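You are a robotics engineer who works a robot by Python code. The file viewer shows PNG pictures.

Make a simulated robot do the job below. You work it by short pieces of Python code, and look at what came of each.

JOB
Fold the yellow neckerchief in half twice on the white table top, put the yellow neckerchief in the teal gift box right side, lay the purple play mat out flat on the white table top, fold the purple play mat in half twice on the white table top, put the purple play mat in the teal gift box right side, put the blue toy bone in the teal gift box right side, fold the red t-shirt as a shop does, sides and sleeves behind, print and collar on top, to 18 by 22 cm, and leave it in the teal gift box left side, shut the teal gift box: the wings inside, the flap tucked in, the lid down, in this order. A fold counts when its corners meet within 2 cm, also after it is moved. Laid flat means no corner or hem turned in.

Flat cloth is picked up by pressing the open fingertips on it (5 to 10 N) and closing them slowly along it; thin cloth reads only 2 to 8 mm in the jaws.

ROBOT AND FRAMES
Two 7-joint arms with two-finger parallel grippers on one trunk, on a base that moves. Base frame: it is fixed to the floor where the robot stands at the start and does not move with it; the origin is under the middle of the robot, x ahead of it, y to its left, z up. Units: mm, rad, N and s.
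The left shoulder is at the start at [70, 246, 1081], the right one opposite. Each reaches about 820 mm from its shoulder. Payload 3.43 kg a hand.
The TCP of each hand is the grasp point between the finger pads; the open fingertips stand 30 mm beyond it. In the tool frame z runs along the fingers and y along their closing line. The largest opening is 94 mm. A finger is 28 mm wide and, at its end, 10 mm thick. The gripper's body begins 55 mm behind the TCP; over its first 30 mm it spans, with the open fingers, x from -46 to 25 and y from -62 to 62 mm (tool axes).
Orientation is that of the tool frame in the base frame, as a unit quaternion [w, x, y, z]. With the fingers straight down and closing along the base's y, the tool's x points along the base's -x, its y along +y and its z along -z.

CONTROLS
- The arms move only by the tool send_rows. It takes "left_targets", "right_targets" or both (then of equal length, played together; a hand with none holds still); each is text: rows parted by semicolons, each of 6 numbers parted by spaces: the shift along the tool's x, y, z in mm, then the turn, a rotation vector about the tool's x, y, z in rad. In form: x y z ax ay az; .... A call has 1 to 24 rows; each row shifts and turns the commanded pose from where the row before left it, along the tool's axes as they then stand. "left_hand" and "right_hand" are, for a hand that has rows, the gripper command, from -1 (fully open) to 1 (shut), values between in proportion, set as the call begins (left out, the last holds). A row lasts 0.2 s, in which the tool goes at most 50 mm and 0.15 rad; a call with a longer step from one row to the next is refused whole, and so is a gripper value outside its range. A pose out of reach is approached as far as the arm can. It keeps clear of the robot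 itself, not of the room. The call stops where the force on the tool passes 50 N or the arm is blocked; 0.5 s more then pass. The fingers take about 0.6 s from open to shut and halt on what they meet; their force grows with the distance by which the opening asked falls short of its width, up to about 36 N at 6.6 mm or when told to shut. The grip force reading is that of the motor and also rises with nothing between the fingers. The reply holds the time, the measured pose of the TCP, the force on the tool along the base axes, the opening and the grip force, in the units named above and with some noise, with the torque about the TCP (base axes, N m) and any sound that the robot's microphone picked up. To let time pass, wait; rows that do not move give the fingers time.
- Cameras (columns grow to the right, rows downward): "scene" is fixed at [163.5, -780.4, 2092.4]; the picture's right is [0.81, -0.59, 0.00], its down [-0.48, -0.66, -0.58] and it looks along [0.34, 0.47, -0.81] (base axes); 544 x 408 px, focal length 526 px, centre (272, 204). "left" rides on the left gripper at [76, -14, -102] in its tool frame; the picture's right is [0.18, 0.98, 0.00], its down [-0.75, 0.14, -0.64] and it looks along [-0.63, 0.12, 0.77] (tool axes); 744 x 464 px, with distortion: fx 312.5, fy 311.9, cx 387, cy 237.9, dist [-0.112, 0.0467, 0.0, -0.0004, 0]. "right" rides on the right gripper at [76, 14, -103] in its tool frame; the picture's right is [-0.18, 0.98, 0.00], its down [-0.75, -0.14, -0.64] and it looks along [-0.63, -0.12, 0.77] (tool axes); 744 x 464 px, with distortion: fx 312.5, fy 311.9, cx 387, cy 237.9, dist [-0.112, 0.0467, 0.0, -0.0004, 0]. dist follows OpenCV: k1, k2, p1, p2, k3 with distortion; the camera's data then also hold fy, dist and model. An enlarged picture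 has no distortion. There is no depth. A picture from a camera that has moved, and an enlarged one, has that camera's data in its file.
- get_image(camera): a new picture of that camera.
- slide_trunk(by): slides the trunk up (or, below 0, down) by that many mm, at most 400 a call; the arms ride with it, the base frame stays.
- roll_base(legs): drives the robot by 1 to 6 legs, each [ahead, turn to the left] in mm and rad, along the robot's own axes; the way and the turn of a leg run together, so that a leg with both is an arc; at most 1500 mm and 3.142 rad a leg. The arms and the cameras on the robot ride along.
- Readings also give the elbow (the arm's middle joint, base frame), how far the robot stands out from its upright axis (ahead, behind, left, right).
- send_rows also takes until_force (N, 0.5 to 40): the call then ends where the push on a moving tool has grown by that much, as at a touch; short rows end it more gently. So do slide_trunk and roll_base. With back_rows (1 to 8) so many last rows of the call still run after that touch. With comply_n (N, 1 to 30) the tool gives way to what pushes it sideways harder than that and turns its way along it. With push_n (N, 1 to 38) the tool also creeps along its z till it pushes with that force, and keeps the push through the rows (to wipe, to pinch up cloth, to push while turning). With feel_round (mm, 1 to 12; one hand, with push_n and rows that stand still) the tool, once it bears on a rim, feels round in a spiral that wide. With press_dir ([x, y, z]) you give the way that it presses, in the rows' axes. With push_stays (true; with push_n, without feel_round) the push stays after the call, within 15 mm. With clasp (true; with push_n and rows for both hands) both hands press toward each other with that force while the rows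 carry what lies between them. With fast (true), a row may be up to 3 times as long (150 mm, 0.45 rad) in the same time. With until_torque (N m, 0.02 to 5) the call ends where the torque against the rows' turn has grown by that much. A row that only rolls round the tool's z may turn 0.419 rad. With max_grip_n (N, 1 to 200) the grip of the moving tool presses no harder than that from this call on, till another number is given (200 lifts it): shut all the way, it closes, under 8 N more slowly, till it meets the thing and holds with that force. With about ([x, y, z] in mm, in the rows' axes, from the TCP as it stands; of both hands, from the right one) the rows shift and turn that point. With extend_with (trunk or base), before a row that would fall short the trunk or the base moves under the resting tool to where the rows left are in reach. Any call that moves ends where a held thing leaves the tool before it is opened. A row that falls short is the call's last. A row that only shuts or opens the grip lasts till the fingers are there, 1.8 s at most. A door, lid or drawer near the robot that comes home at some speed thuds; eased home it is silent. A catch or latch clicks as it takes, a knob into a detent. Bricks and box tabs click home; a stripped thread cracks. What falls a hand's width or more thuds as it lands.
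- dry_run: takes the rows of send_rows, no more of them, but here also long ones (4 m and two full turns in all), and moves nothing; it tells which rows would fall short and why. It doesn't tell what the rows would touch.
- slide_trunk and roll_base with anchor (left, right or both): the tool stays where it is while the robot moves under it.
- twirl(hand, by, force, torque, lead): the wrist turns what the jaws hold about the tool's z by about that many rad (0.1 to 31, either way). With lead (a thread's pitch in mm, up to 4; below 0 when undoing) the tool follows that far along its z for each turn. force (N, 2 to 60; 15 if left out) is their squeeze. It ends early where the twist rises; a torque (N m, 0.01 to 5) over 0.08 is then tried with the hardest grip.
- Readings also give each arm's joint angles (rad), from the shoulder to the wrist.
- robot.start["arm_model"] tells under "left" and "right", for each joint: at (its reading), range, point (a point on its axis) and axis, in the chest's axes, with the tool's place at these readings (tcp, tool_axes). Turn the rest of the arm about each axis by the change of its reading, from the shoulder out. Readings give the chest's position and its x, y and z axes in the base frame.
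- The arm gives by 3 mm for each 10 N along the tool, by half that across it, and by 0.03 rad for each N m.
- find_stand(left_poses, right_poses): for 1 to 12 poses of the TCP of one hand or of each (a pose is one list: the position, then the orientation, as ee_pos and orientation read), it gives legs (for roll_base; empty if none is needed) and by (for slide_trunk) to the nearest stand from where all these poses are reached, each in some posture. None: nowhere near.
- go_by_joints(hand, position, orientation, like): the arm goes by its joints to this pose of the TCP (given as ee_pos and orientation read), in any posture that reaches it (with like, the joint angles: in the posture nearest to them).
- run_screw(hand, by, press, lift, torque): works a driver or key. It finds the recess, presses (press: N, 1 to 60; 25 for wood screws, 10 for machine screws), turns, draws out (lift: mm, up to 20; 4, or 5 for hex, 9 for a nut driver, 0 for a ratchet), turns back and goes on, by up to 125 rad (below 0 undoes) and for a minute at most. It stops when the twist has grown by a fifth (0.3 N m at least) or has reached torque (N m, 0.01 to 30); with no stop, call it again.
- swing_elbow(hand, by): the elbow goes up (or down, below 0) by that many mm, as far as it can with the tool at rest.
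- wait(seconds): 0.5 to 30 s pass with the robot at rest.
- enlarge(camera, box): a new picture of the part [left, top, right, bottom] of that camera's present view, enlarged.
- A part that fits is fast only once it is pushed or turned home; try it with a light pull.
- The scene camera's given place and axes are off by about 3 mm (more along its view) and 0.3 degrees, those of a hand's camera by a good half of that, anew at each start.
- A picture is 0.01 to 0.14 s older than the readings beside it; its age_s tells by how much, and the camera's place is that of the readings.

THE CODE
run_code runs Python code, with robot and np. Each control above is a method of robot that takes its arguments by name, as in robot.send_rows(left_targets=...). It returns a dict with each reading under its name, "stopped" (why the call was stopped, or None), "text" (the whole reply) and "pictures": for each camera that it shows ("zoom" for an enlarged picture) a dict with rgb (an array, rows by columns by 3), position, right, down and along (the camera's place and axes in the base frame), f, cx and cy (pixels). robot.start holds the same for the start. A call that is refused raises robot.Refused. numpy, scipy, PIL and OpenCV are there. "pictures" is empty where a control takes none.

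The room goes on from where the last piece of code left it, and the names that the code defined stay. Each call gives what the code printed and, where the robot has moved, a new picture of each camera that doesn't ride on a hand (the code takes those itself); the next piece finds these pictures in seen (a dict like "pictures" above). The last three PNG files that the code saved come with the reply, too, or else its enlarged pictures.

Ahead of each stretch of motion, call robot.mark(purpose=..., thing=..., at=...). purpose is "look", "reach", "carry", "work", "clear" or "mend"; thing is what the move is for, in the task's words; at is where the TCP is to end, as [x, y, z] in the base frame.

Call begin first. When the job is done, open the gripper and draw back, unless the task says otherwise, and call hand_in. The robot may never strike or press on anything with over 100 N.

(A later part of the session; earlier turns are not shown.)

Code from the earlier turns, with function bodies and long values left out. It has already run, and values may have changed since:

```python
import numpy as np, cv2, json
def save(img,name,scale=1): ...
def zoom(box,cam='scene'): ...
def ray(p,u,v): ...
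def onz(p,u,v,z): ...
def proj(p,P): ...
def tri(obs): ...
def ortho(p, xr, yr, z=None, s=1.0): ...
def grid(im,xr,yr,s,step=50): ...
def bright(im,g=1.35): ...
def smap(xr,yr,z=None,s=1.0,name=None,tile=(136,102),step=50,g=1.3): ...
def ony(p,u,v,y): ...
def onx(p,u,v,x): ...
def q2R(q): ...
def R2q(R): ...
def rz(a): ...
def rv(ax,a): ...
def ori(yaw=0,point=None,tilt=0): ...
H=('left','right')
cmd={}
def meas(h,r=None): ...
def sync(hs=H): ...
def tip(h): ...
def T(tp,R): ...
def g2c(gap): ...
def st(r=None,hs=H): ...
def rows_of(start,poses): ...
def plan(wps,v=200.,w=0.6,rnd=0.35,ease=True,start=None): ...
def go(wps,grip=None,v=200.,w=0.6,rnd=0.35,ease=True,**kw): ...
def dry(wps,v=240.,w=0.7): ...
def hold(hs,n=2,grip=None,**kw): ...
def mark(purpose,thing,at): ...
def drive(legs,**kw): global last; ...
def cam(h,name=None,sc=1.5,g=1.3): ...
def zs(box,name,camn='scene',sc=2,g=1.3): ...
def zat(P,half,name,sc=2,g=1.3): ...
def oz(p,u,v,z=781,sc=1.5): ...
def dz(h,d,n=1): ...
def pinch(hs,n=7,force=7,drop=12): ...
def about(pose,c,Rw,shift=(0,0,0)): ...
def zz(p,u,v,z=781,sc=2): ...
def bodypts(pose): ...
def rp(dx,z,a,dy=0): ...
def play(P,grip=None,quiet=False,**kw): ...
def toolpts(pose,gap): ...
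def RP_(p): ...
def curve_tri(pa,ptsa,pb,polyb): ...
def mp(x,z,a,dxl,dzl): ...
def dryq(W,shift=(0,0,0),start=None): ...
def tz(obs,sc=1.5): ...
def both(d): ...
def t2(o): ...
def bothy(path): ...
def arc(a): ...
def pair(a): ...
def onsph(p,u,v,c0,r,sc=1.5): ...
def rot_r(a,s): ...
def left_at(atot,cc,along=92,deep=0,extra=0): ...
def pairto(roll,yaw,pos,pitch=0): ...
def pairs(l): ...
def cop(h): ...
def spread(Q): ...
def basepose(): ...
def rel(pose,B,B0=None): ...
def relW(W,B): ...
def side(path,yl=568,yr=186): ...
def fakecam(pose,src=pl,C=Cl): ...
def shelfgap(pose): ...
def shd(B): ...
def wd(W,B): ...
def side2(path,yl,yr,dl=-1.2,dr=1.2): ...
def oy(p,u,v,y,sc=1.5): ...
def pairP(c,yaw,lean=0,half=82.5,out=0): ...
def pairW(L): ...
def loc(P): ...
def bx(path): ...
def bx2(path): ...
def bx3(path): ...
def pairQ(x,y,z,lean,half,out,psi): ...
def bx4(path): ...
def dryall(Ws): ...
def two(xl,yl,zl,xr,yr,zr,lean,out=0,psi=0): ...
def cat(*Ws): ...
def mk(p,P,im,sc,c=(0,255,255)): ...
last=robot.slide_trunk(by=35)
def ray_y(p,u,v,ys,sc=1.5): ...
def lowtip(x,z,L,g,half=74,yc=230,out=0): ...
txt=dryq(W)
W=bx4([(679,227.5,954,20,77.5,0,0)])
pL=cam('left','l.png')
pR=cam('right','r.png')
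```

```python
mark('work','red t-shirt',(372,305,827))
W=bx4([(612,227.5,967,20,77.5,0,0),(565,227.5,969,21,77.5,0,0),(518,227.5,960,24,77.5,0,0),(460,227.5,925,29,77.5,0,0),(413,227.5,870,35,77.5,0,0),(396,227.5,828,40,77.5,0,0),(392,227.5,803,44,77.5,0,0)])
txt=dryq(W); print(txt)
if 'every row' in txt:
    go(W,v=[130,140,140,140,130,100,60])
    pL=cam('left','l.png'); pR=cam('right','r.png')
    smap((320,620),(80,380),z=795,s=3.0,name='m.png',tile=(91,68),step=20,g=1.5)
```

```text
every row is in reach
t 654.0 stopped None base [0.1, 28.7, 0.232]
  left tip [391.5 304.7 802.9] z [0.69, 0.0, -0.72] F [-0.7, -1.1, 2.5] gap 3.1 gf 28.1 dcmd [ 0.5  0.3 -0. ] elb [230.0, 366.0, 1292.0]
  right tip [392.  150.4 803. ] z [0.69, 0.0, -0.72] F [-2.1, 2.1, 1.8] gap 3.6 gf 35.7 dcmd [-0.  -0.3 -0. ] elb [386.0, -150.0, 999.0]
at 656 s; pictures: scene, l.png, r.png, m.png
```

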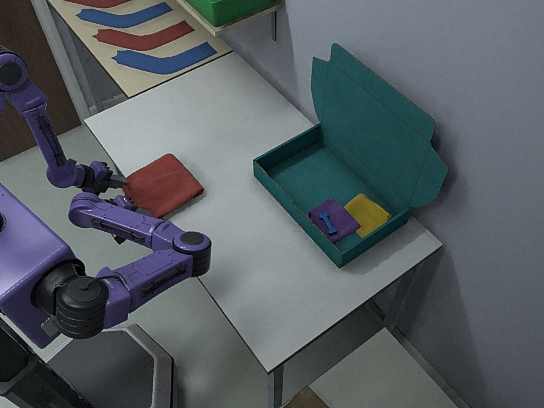

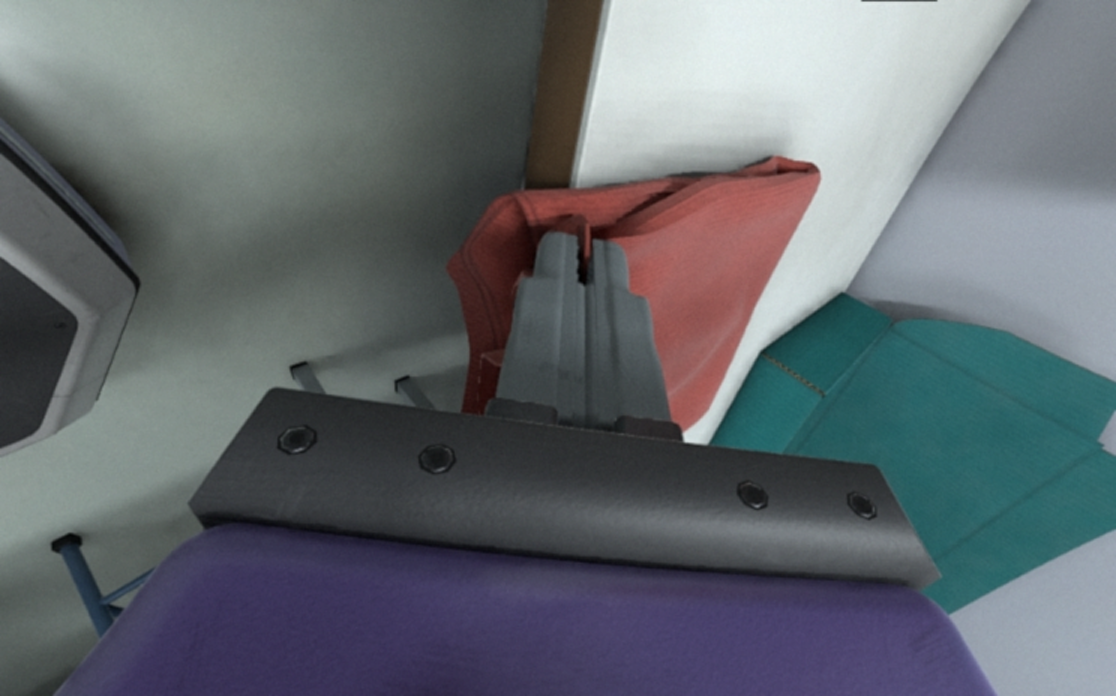

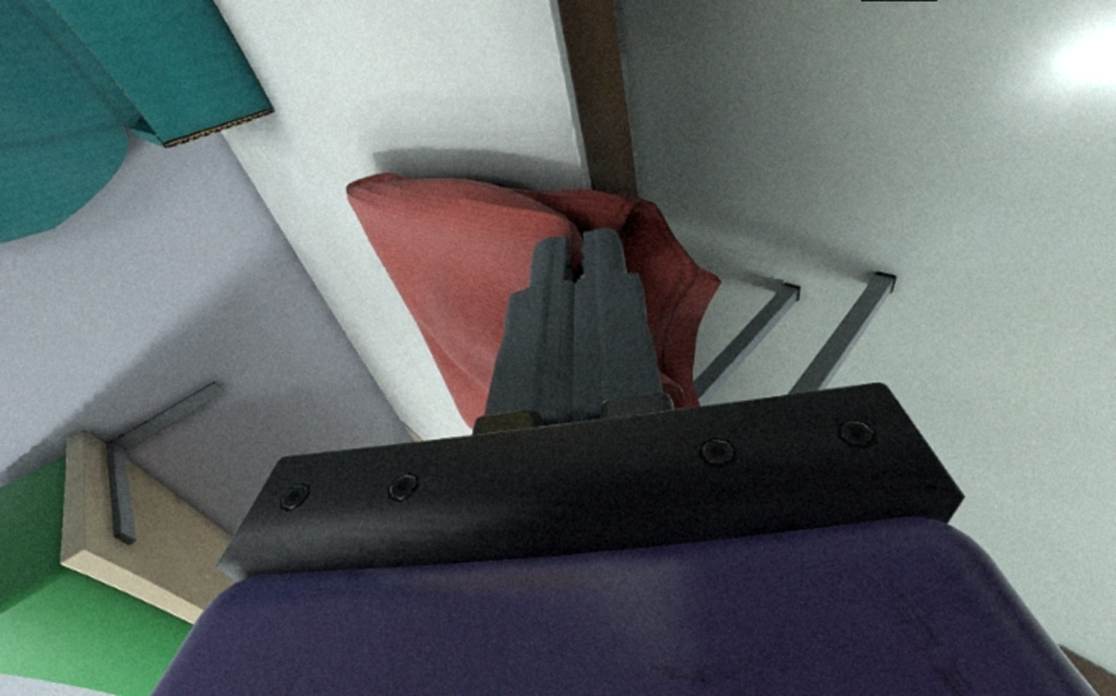

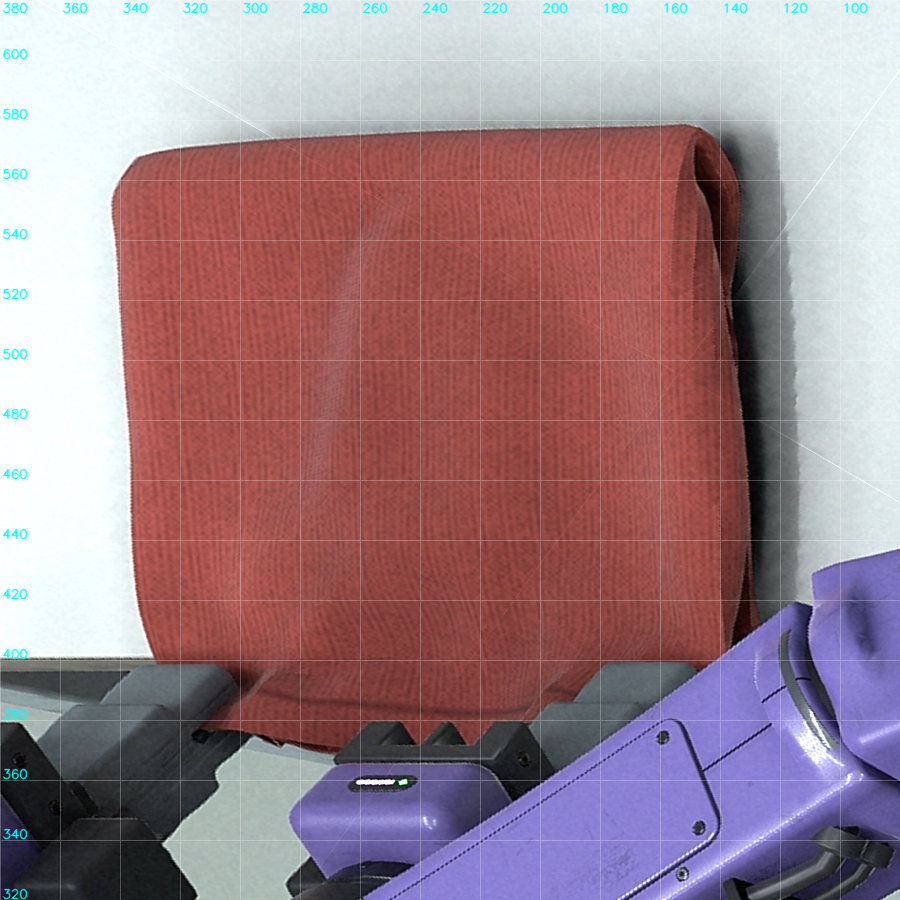

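```python
pz=zat((480,150,795),34,'z.png',g=1.6)
zr=zs([220,90,500,300],'zr.png',camn='right',sc=1.5,g=1.9)
zl=zs([280,80,560,290],'zl.png',camn='left',sc=1.5,g=1.4)
def ray_z(p,pts,zs_,sc=1.5):
    for u,v in pts: print((u,v),[oz(p,u,v,z,sc)[:2].round(0).tolist() for z in zs_])
print('right');ray_z(pR,[(385,174),(420,177),(460,179),(500,185),(540,203),(590,190),(640,200)],(785,795,805))
print('left');ray_z(pL,[(775,157),(740,168),(700,175),(660,181),(600,187),(520,192)],(785,795,805))
```

```text
right
(385, 174) [[564.0, 137.0], [538.0, 131.0], [512.0, 125.0]]
(420, 177) [[521.0, 135.0], [499.0, 130.0], [477.0, 124.0]]
(460, 179) [[482.0, 133.0], [464.0, 127.0], [445.0, 122.0]]
(500, 185) [[452.0, 133.0], [436.0, 127.0], [421.0, 122.0]]
(540, 203) [[429.0, 138.0], [416.0, 131.0], [402.0, 125.0]]
(590, 190) [[401.0, 129.0], [390.0, 124.0], [379.0, 119.0]]
(640, 200) [[380.0, 130.0], [371.0, 124.0], [363.0, 119.0]]
left
(775, 157) [[548.0, 328.0], [523.0, 333.0], [498.0, 338.0]]
(740, 168) [[512.0, 325.0], [490.0, 330.0], [469.0, 336.0]]
(700, 175) [[476.0, 324.0], [458.0, 330.0], [440.0, 335.0]]
(660, 181) [[447.0, 325.0], [432.0, 330.0], [417.0, 335.0]]
(600, 187) [[412.0, 326.0], [400.0, 331.0], [388.0, 337.0]]
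(520, 192) [[377.0, 329.0], [369.0, 334.0], [360.0, 339.0]]
at 660 s; pictures: z.png, zr.png, zl.png
```

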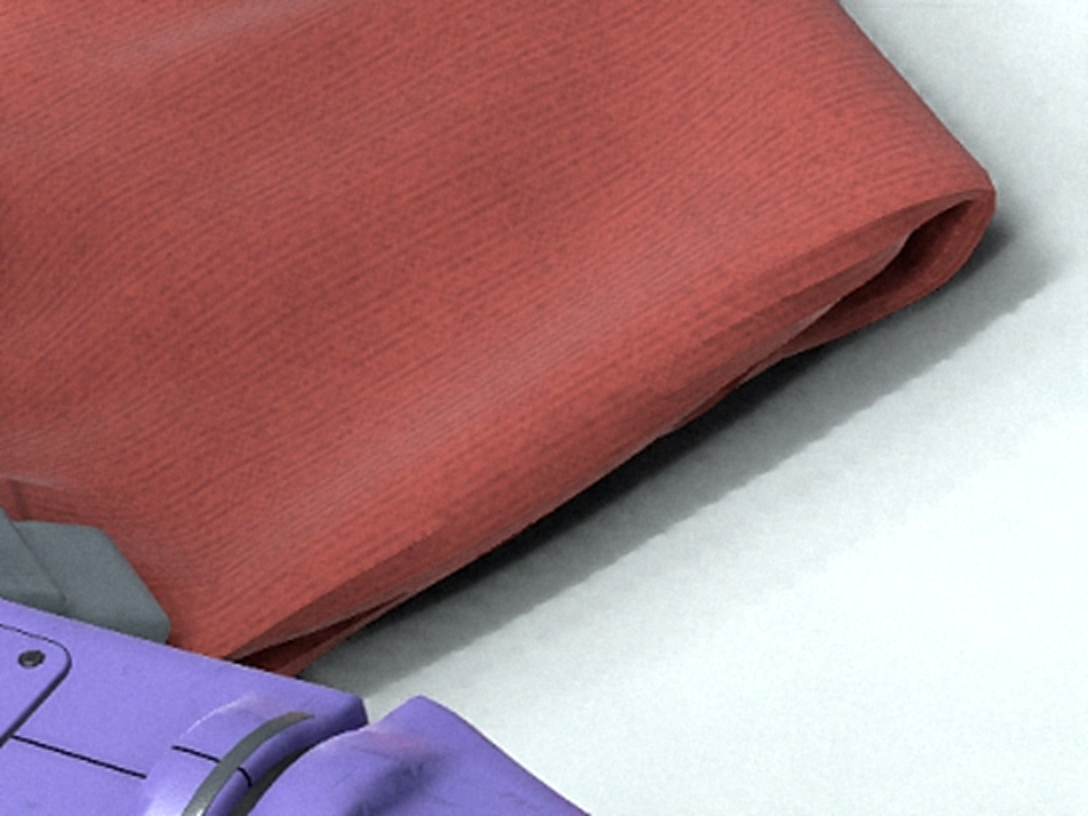

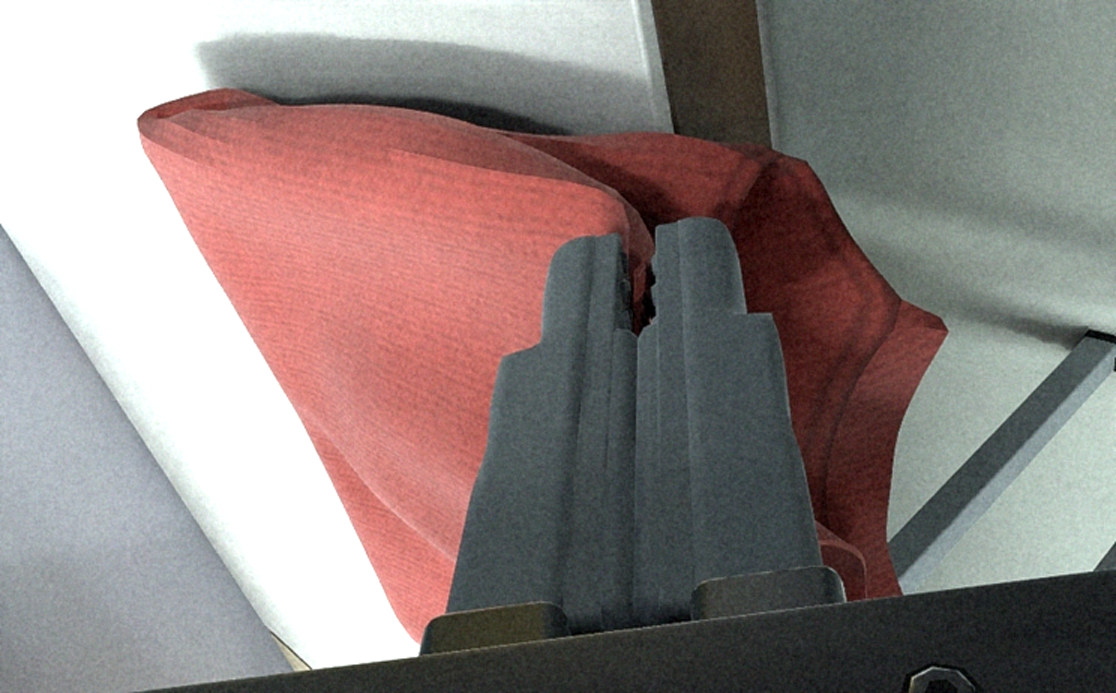

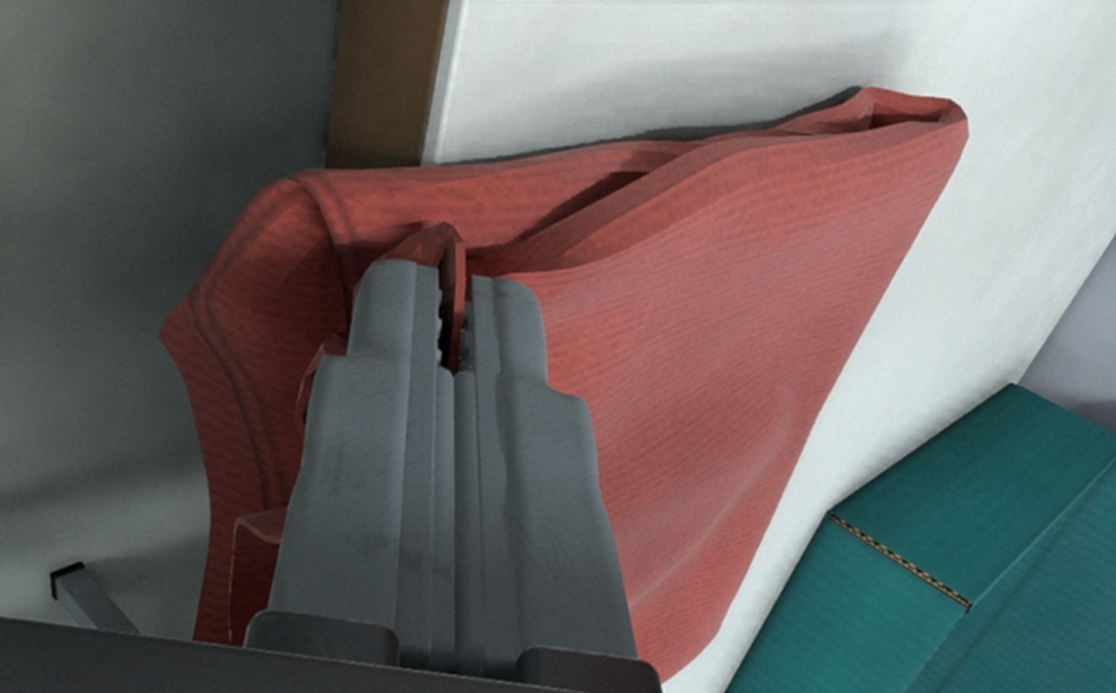

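```python
mark('mend','red t-shirt',(790,305,820))
W=bx4([(397,227.5,830,40,76,0,0),(414,228,870,35,75,0,0),(460,228,925,29,75,0,0),(518,228,959,24,75,0,0),(590,228,968,18,75,0,0)])
W2=bx4([(650,228,955,13,75,0,0),(720,228,910,8,75,0,0),(770,228,850,3,75,0,0),(786,228,806,0,75,0,0),(789,228,790,0,75,0,0)])
txt=dryq(W); print(txt)
B2=[215,80,13.1]; print(wd(W,B2),wd(W2,B2),[round(shelfgap(q)) for q in W2['left']])
if 'every row' in txt:
    go(W,v=150)
    drive([[221,0]],anchor='both'); print(basepose())
    txt=dryq(W2); print(txt)
    if 'every row' in txt and min(shelfgap(q) for q in W2['left'])>15:
        go(W2,v=[140,140,130,90,50])
        pL=cam('left','l.png'); pR=cam('right','r.png')
        smap((360,840),(60,400),z=786,s=2.0,name='m.png')
```

```text
every row is in reach
{'left': [92, 75, 135, 218, 311], 'right': [317, 302, 299, 319, 361]} {'left': [384, 465, 532, 562, 566], 'right': [405, 461, 514, 539, 543]} [128, 70, 35, 50, 61]
t 662.6 stopped None base [-0.0, 28.7, 0.232]
  left tip [590.7 302.1 967. ] z [0.31, 0.0, -0.95] F [-0.9, 0.0, 0.8] gap 3.1 gf 28.3 dcmd [-0.7  0.9  1. ] elb [220.0, 266.0, 1319.0]
  right tip [589.4 152.  968.4] z [0.31, 0.0, -0.95] F [-0.3, 1.1, 0.7] gap 3.6 gf 35.6 dcmd [ 0.6  1.1 -0.4] elb [406.0, -146.0, 1071.0]
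t 666.4 stopped None base [144.1, 63.3, 0.232]
  left tip [589.9 302.8 967.3] z [0.31, 0.0, -0.95] F [-0.5, 0.4, 0.2] gap 3.1 gf 28.2 dcmd [0. 0. 0.] elb [261.0, 274.0, 1385.0]
  right tip [589.2 153.2 968.5] z [0.31, 0.0, -0.95] F [0.2, 1.7, 1.1] gap 3.6 gf 36.4 dcmd [0. 0. 0.] elb [559.0, -171.0, 1095.0]
[144.2  63.5  13.1]
left hand would fall short: row 4, 5 (row 4: the arm is stretched; short by 13.0 mm and 0.017 rad; no clear posture reaches the last pose from here; it does with the base 100.0 mm ahead and 0.0 to the left; it does with the tool turned by [0.0, -0.524, 0.0] rad about the base axes; with extend_with the robot looks for a place from which the rows are in reach)
at 667 s; pictures: scene
```

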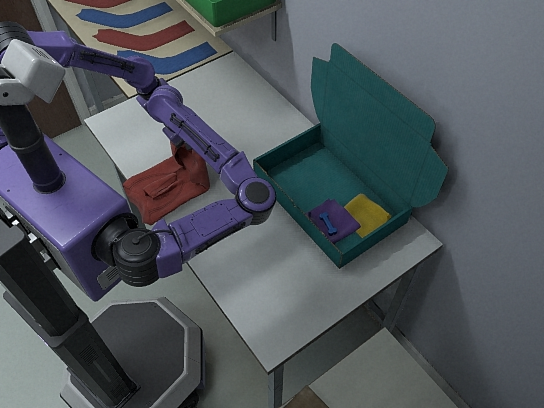

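```python
print(last['text'][:600])
Wa={h:W2[h][:2] for h in H}; Wb={h:W2[h][2:] for h in H}
txt=dryq(Wa); print(txt)
if 'every row' in txt:
    go(Wa,v=140)
    drive([[74,0]],anchor='both'); print(basepose())
    txt=dryq(Wb); print(txt)
    if 'every row' in txt:
        go(Wb,v=[130,90,50])
        pL=cam('left','l.png'); pR=cam('right','r.png')
        smap((360,840),(60,400),z=786,s=2.0,name='m.png')
```

```text
t: 666.4
left_ee_pos: [580.7, 302.8, 995.8]
left_orientation: [0.11, 0.697, 0.7, 0.11]
left_wrist_force: [-0.5, 0.4, 0.2]
left_moment: [-0.05, -0.11, 0.01]
left_finger_gap: 3.1
left_finger_force: 28.2
left_joint angles: [2.916, -0.218, 0.201, 2.072, 0.461, -0.586, -1.623]
left_elbow: [261.0, 274.0, 1385.0]
right_ee_pos: [579.9, 153.1, 997.0]
right_orientation: [0.113, -0.697, 0.7, -0.11]
right_wrist_force: [0.2, 1.7, 1.1]
right_moment: [-0.18, 0.03, -0.07]
right_finger_gap: 3.6
right_finger_force: 36.4
right_joint angles: [1.464, 0.365, 1.84, 1.929, -1.014, -2.381, 1.019]
right_elbow: [559.0, 
every row is in reach
t 668.5 stopped None base [144.1, 63.3, 0.232]
  left tip [720.3 302.1 910.2] z [0.14, -0.0, -0.99] F [-0.4, -0.1, 0.7] gap 3.1 gf 28.2 dcmd [-0.3  0.8 -0.2] elb [393.0, 308.0, 1286.0]
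  right tip [720.2 153.2 910.1] z [0.14, -0.0, -0.99] F [0.1, 0.7, 0.8] gap 3.6 gf 35.7 dcmd [-0.2 -0.3 -0.1] elb [549.0, -139.0, 1043.0]
t 670.8 stopped None base [219.6, 81.2, 0.227]
  left tip [719.9 303.1 910.4] z [0.14, -0.0, -0.99] F [-0.1, 0.2, 0.5] gap 3.1 gf 28.1 dcmd [0. 0. 0.] elb [423.0, 314.0, 1333.0]
  right tip [719.9 153.3 910. ] z [0.14, -0.0, -0.99] F [0.7, 1.1, 0.2] gap 3.6 gf 36.0 dcmd [0. 0. 0.] elb [621.0, -163.0, 1042.0]
[216.4  80.3  13.1]
every row is in reach
t 673.2 stopped None base [219.5, 81.2, 0.227]
  left tip [789.  302.8 790.5] z [0.0, 0.0, -1.0] F [-0.1, 0.6, 1.7] gap 3.1 gf 28.6 dcmd [ 0.1  0.2 -0.5] elb [509.0, 327.0, 1195.0]
  right tip [788.6 153.3 790.3] z [0.0, 0.0, -1.0] F [0.7, 1.1, 2.3] gap 3.6 gf 35.5 dcmd [ 0.4 -0.2 -0.3] elb [602.9, -126.0, 991.0]
at 673 s; pictures: scene, l.png, r.png, m.png
```

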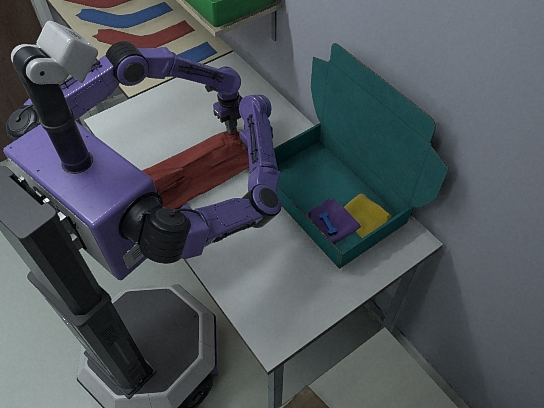

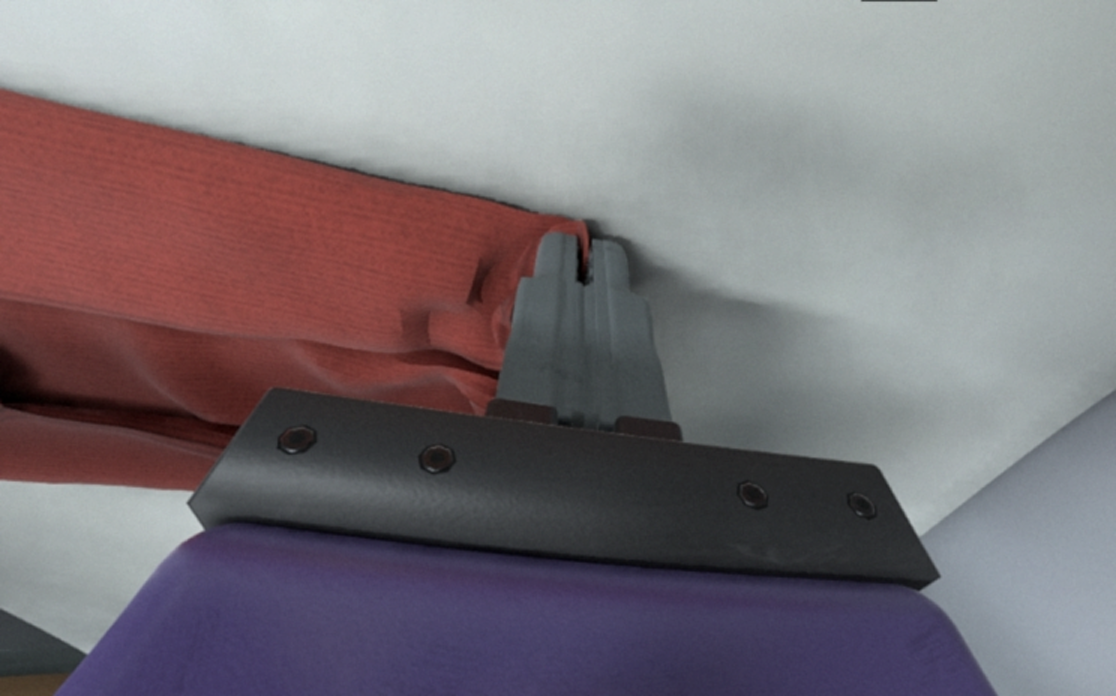

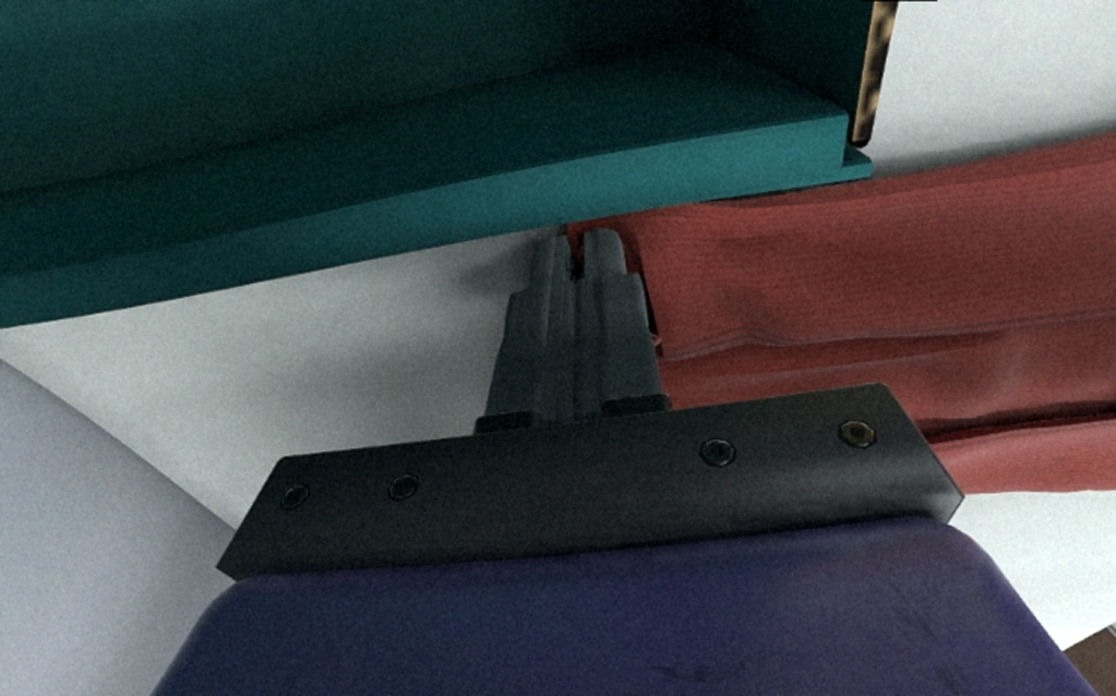

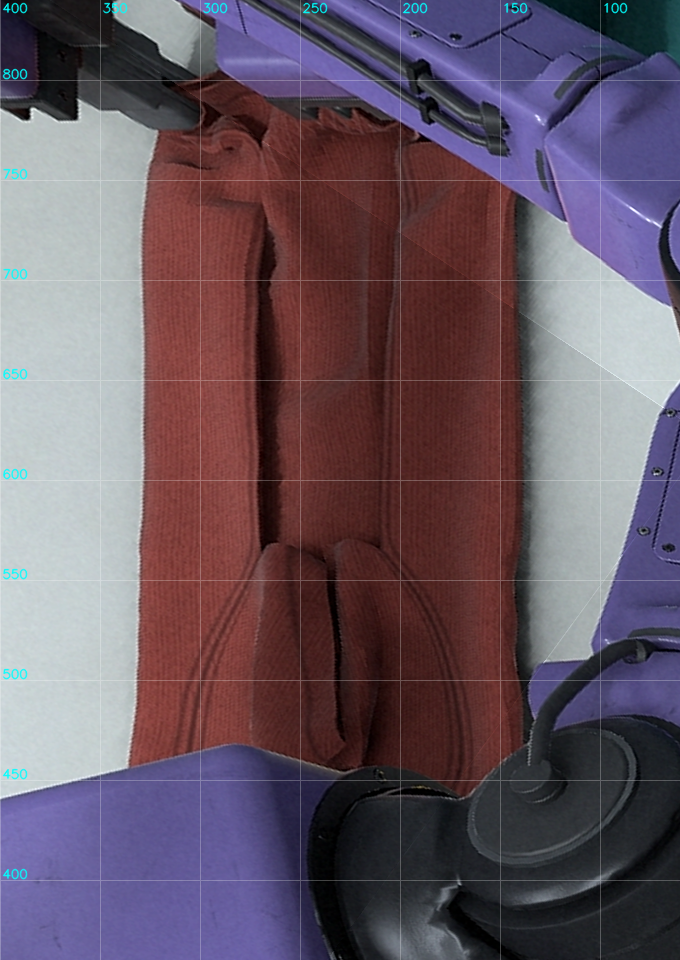

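```python
mark('mend','red t-shirt',(800,303,865))
W=bx4([(822,228,789,3,75,0,0),(822,228,812,3,75,0,0),(800,228,835,2,75,0,0)])
txt=dryq(W); print(txt,[round(shelfgap(q)) for q in W['left']])
if 'every row' in txt and min(shelfgap(q) for q in W['left'])>15:
    hold(H,2,grip={'left':20,'right':20},quiet=True)
    go(W,v=[60,100,100])
    pL=cam('left','l.png'); pR=cam('right','r.png')
    a,m=ortho(pL,(560,860),(110,380),787,2.5); b,m=ortho(pR,(560,860),(110,380),787,2.5)
    save(np.hstack([grid(bright(a,1.4),(560,860),(110,380),2.5,20),grid(bright(b,1.6),(560,860),(110,380),2.5,20)]),'a.png')
```

```text
every row is in reach [61, 45, 32]
t 680.9 stopped None base [219.5, 81.2, 0.227]
  left tip [800.5 303.  835.1] z [0.04, -0.0, -1.0] F [-1.0, 0.3, 0.0] gap 20.2 gf 0.1 dcmd [-0.4 -0.1 -0.1] elb [501.0, 329.0, 1221.0]
  right tip [800.1 152.7 834.3] z [0.04, -0.0, -1.0] F [0.8, 0.7, -0.1] gap 19.7 gf 0.1 dcmd [-0.   0.2  0.7] elb [610.0, -125.0, 1009.0]
at 681 s; pictures: scene, l.png, r.png, a.png
```

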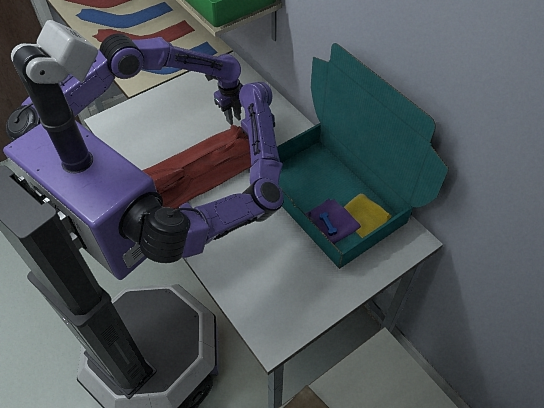

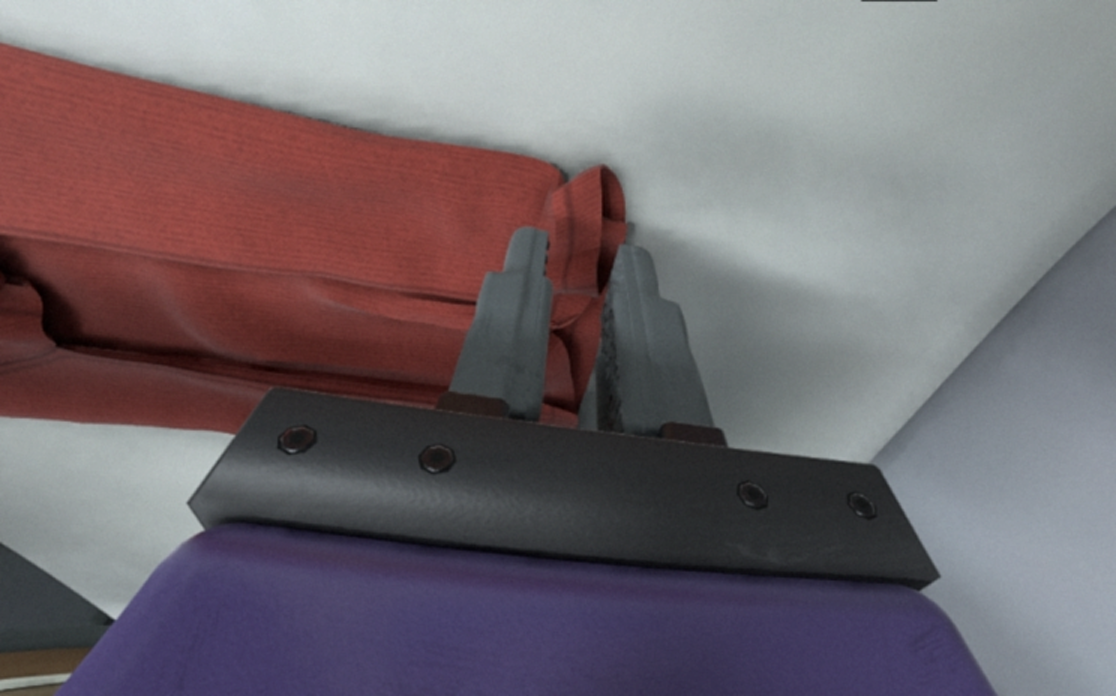

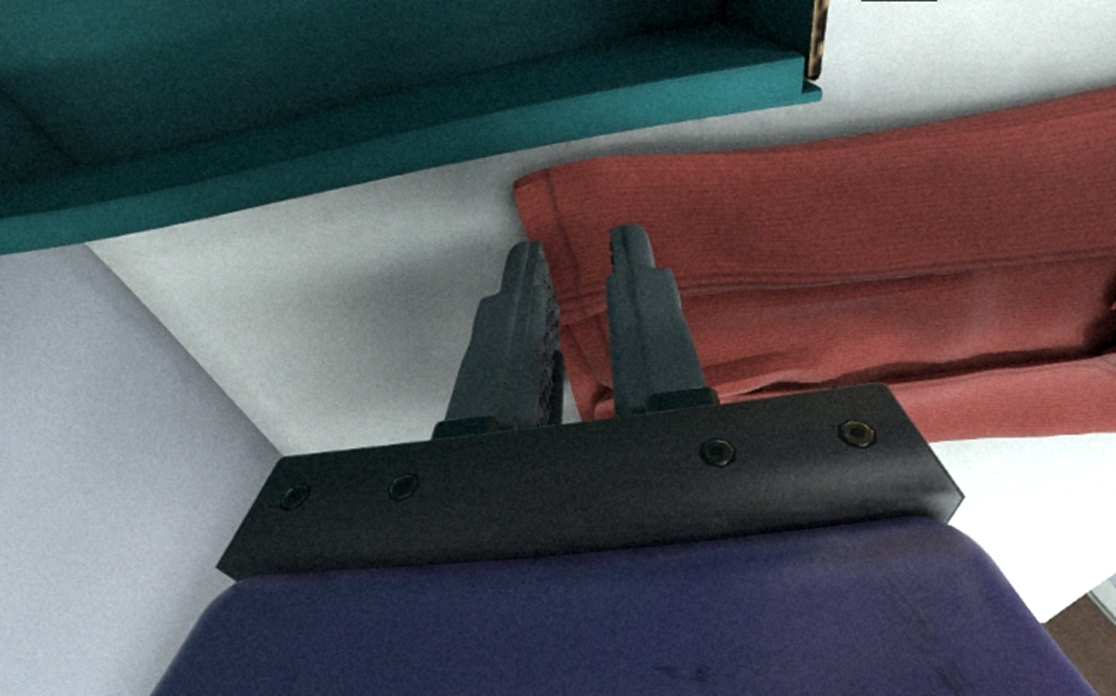

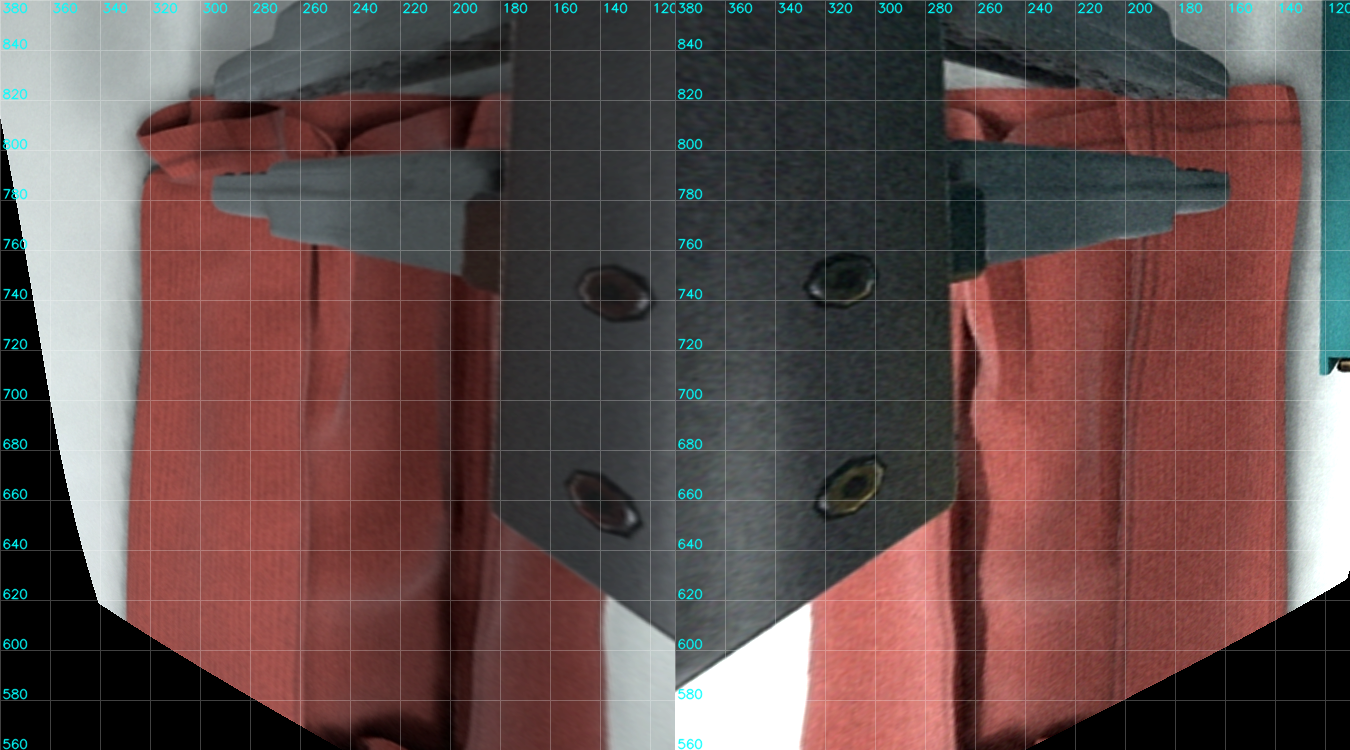

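```python
mark('mend','red t-shirt',(436,166,850))
W={'right':[T((640,158,850),ori(90)),T((470,165,840),ori(90)),T((437,166,815),ori(90))],
   'left':[T((797,270,840),ori(-62)),T((800,200,830),ori(-10)),T((804,186,812),ori(0))]}
txt=dryq(W); print(txt,[round(shelfgap(q)) for q in W['left']])
if 'every row' in txt and min(shelfgap(q) for q in W['left'])>15:
    go(W,grip={'right':40,'left':32},v=190,w=0.7)
    pL=cam('left','l.png'); pR=cam('right','r.png',g=1.7)
    b,m=ortho(pR,(360,620),(90,350),788,3.2); save(grid(bright(b,1.9),(360,620),(90,350),3.2,20),'b.png')
```

```text
every row is in reach [59, 129, 148]
t 684.0 stopped None base [219.5, 81.2, 0.227]
  right tip [436.6 165.8 815. ] z [0.0, -0.0, -1.0] F [0.7, 0.5, 0.3] gap 39.6 gf 0.1 dcmd [0.4 0.2 0. ] elb [598.0, -124.0, 983.0]
  left tip [804.1 185.5 812.1] z [-0.0, 0.0, -1.0] F [-0.3, 0.5, 0.2] gap 32.2 gf 0.1 dcmd [-0.2  0.6 -0.1] elb [514.0, 298.0, 1158.0]
at 684 s; pictures: scene, l.png, r.png, b.png
```

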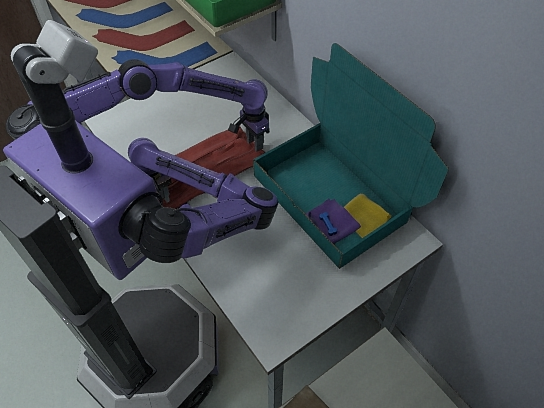

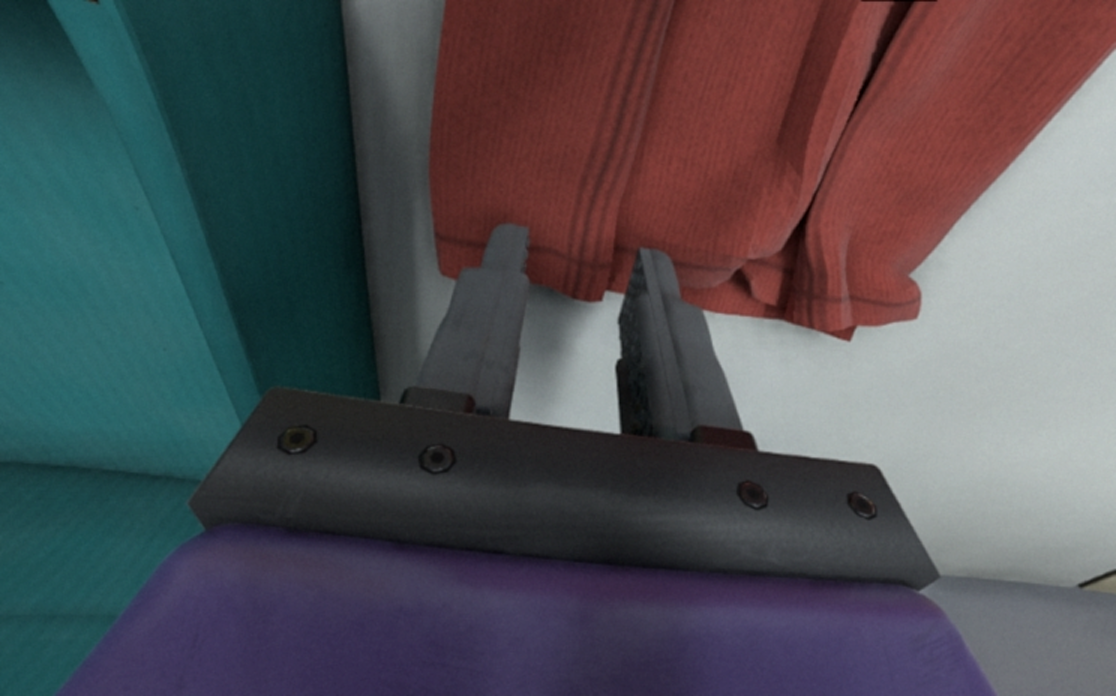

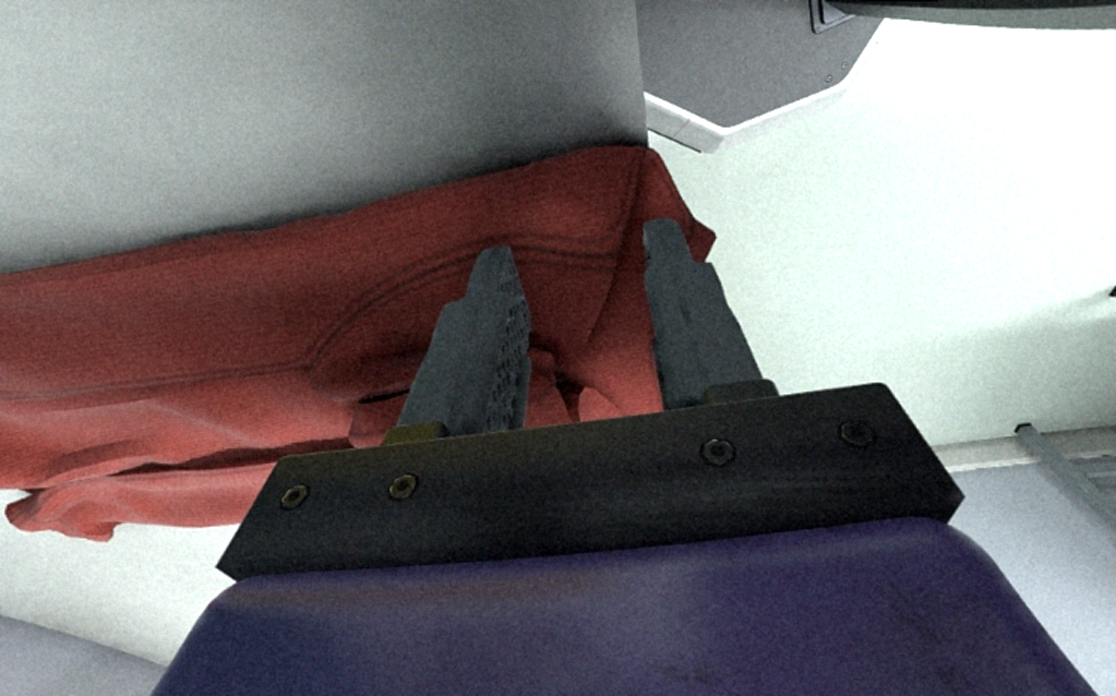

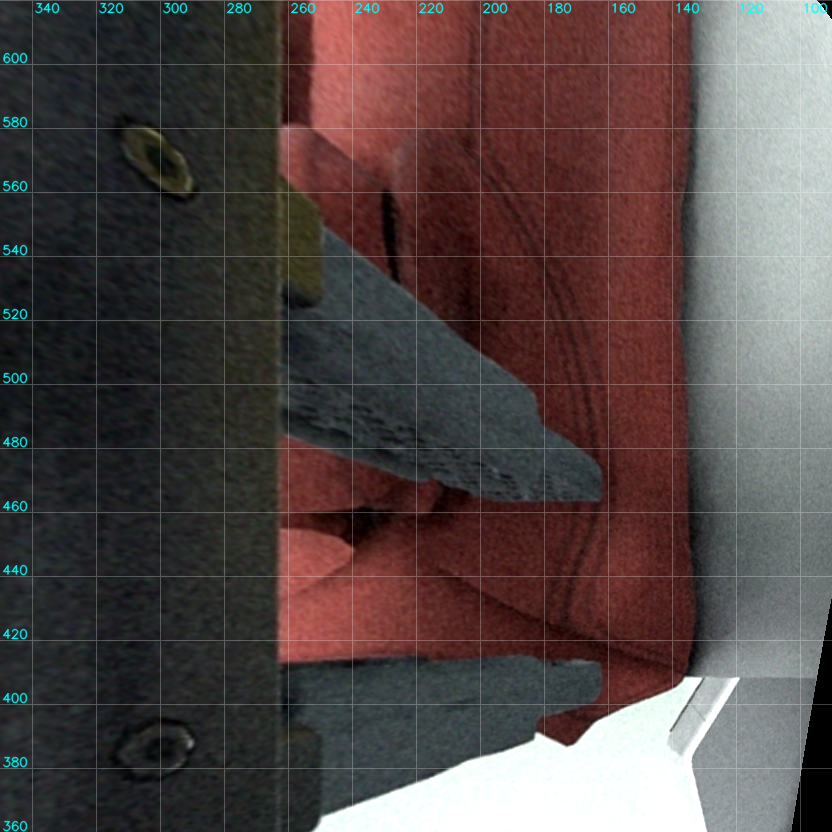

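```python
mark('mend','red t-shirt',(436,206,825))
go({'right':[T((436,169,785.5),ori(90))],'left':[T((805,184,787),ori(0))]},v=60)
P={'right':dz('right',[6,0,0],4)+[ (cmd['right'][0]+np.array([6,0,0]),cmd['right'][1])]*2,'left':[cmd['left']]*6}
play(P,grip={'left':0,'right':0},max_grip_n=30)
gl,gr=last['left_finger_gap'] if 'left_finger_gap' in last else None,last.get('right_finger_gap'); print(gl,gr)
if gl>1.5 and gr>1.5:
    go({'right':[T((439,176,797),ori(90)),T((435,206,799),ori(90))],'left':[T((806,189,793),ori(0)),T((808,212,793),ori(0))]},v=45)
pL=cam('left','l.png'); pR=cam('right','r.png',g=1.7)
a,m=ortho(pL,(680,860),(100,360),787,3.0); b,m=ortho(pR,(360,640),(100,360),788,3.0)
save(np.vstack([grid(bright(a,1.4),(680,860),(100,360),3.0,20),grid(bright(b,1.9),(360,640),(100,360),3.0,20)]),'a.png')
```

```text
t 685.3 stopped None base [219.5, 81.2, 0.227]
  right tip [436.  168.7 786.2] z [0.0, -0.0, -1.0] F [0.5, 0.4, 1.3] gap 39.6 gf 0.1 dcmd [ 0.   0.2 -0.7] elb [587.0, -128.0, 963.0]
  left tip [805.4 183.4 787.1] z [-0.0, 0.0, -1.0] F [-0.7, 1.0, 1.1] gap 32.2 gf 0.1 dcmd [-0.5  0.7 -0.1] elb [517.0, 297.0, 1134.0]
t 686.9 stopped None base [219.5, 81.2, 0.227]
  right tip [441.8 168.6 786. ] z [0.0, 0.0, -1.0] F [1.3, 0.8, 2.2] gap 3.1 gf 36.1 dcmd [ 0.3  0.4 -0.5] elb [588.0, -130.0, 964.0]
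  left tip [805.4 183.7 787.5] z [-0.0, 0.0, -1.0] F [-1.2, 0.8, 1.4] gap 3.1 gf 36.3 dcmd [-0.5  0.4 -0.5] elb [517.0, 297.0, 1134.0]
3.1 3.1
t 688.6 stopped None base [219.5, 81.2, 0.227]
  right tip [434.9 205.6 799.4] z [0.0, 0.0, -1.0] F [2.0, 0.2, 0.5] gap 3.1 gf 36.3 dcmd [ 0.2  0.4 -0.4] elb [588.0, -89.0, 974.0]
  left tip [808.2 212.3 792.8] z [-0.01, 0.0, -1.0] F [-1.2, 0.6, 0.7] gap 3.1 gf 35.9 dcmd [-0.4 -0.2  0.2] elb [518.0, 314.0, 1144.0]
at 689 s; pictures: scene, l.png, r.png, a.png
```

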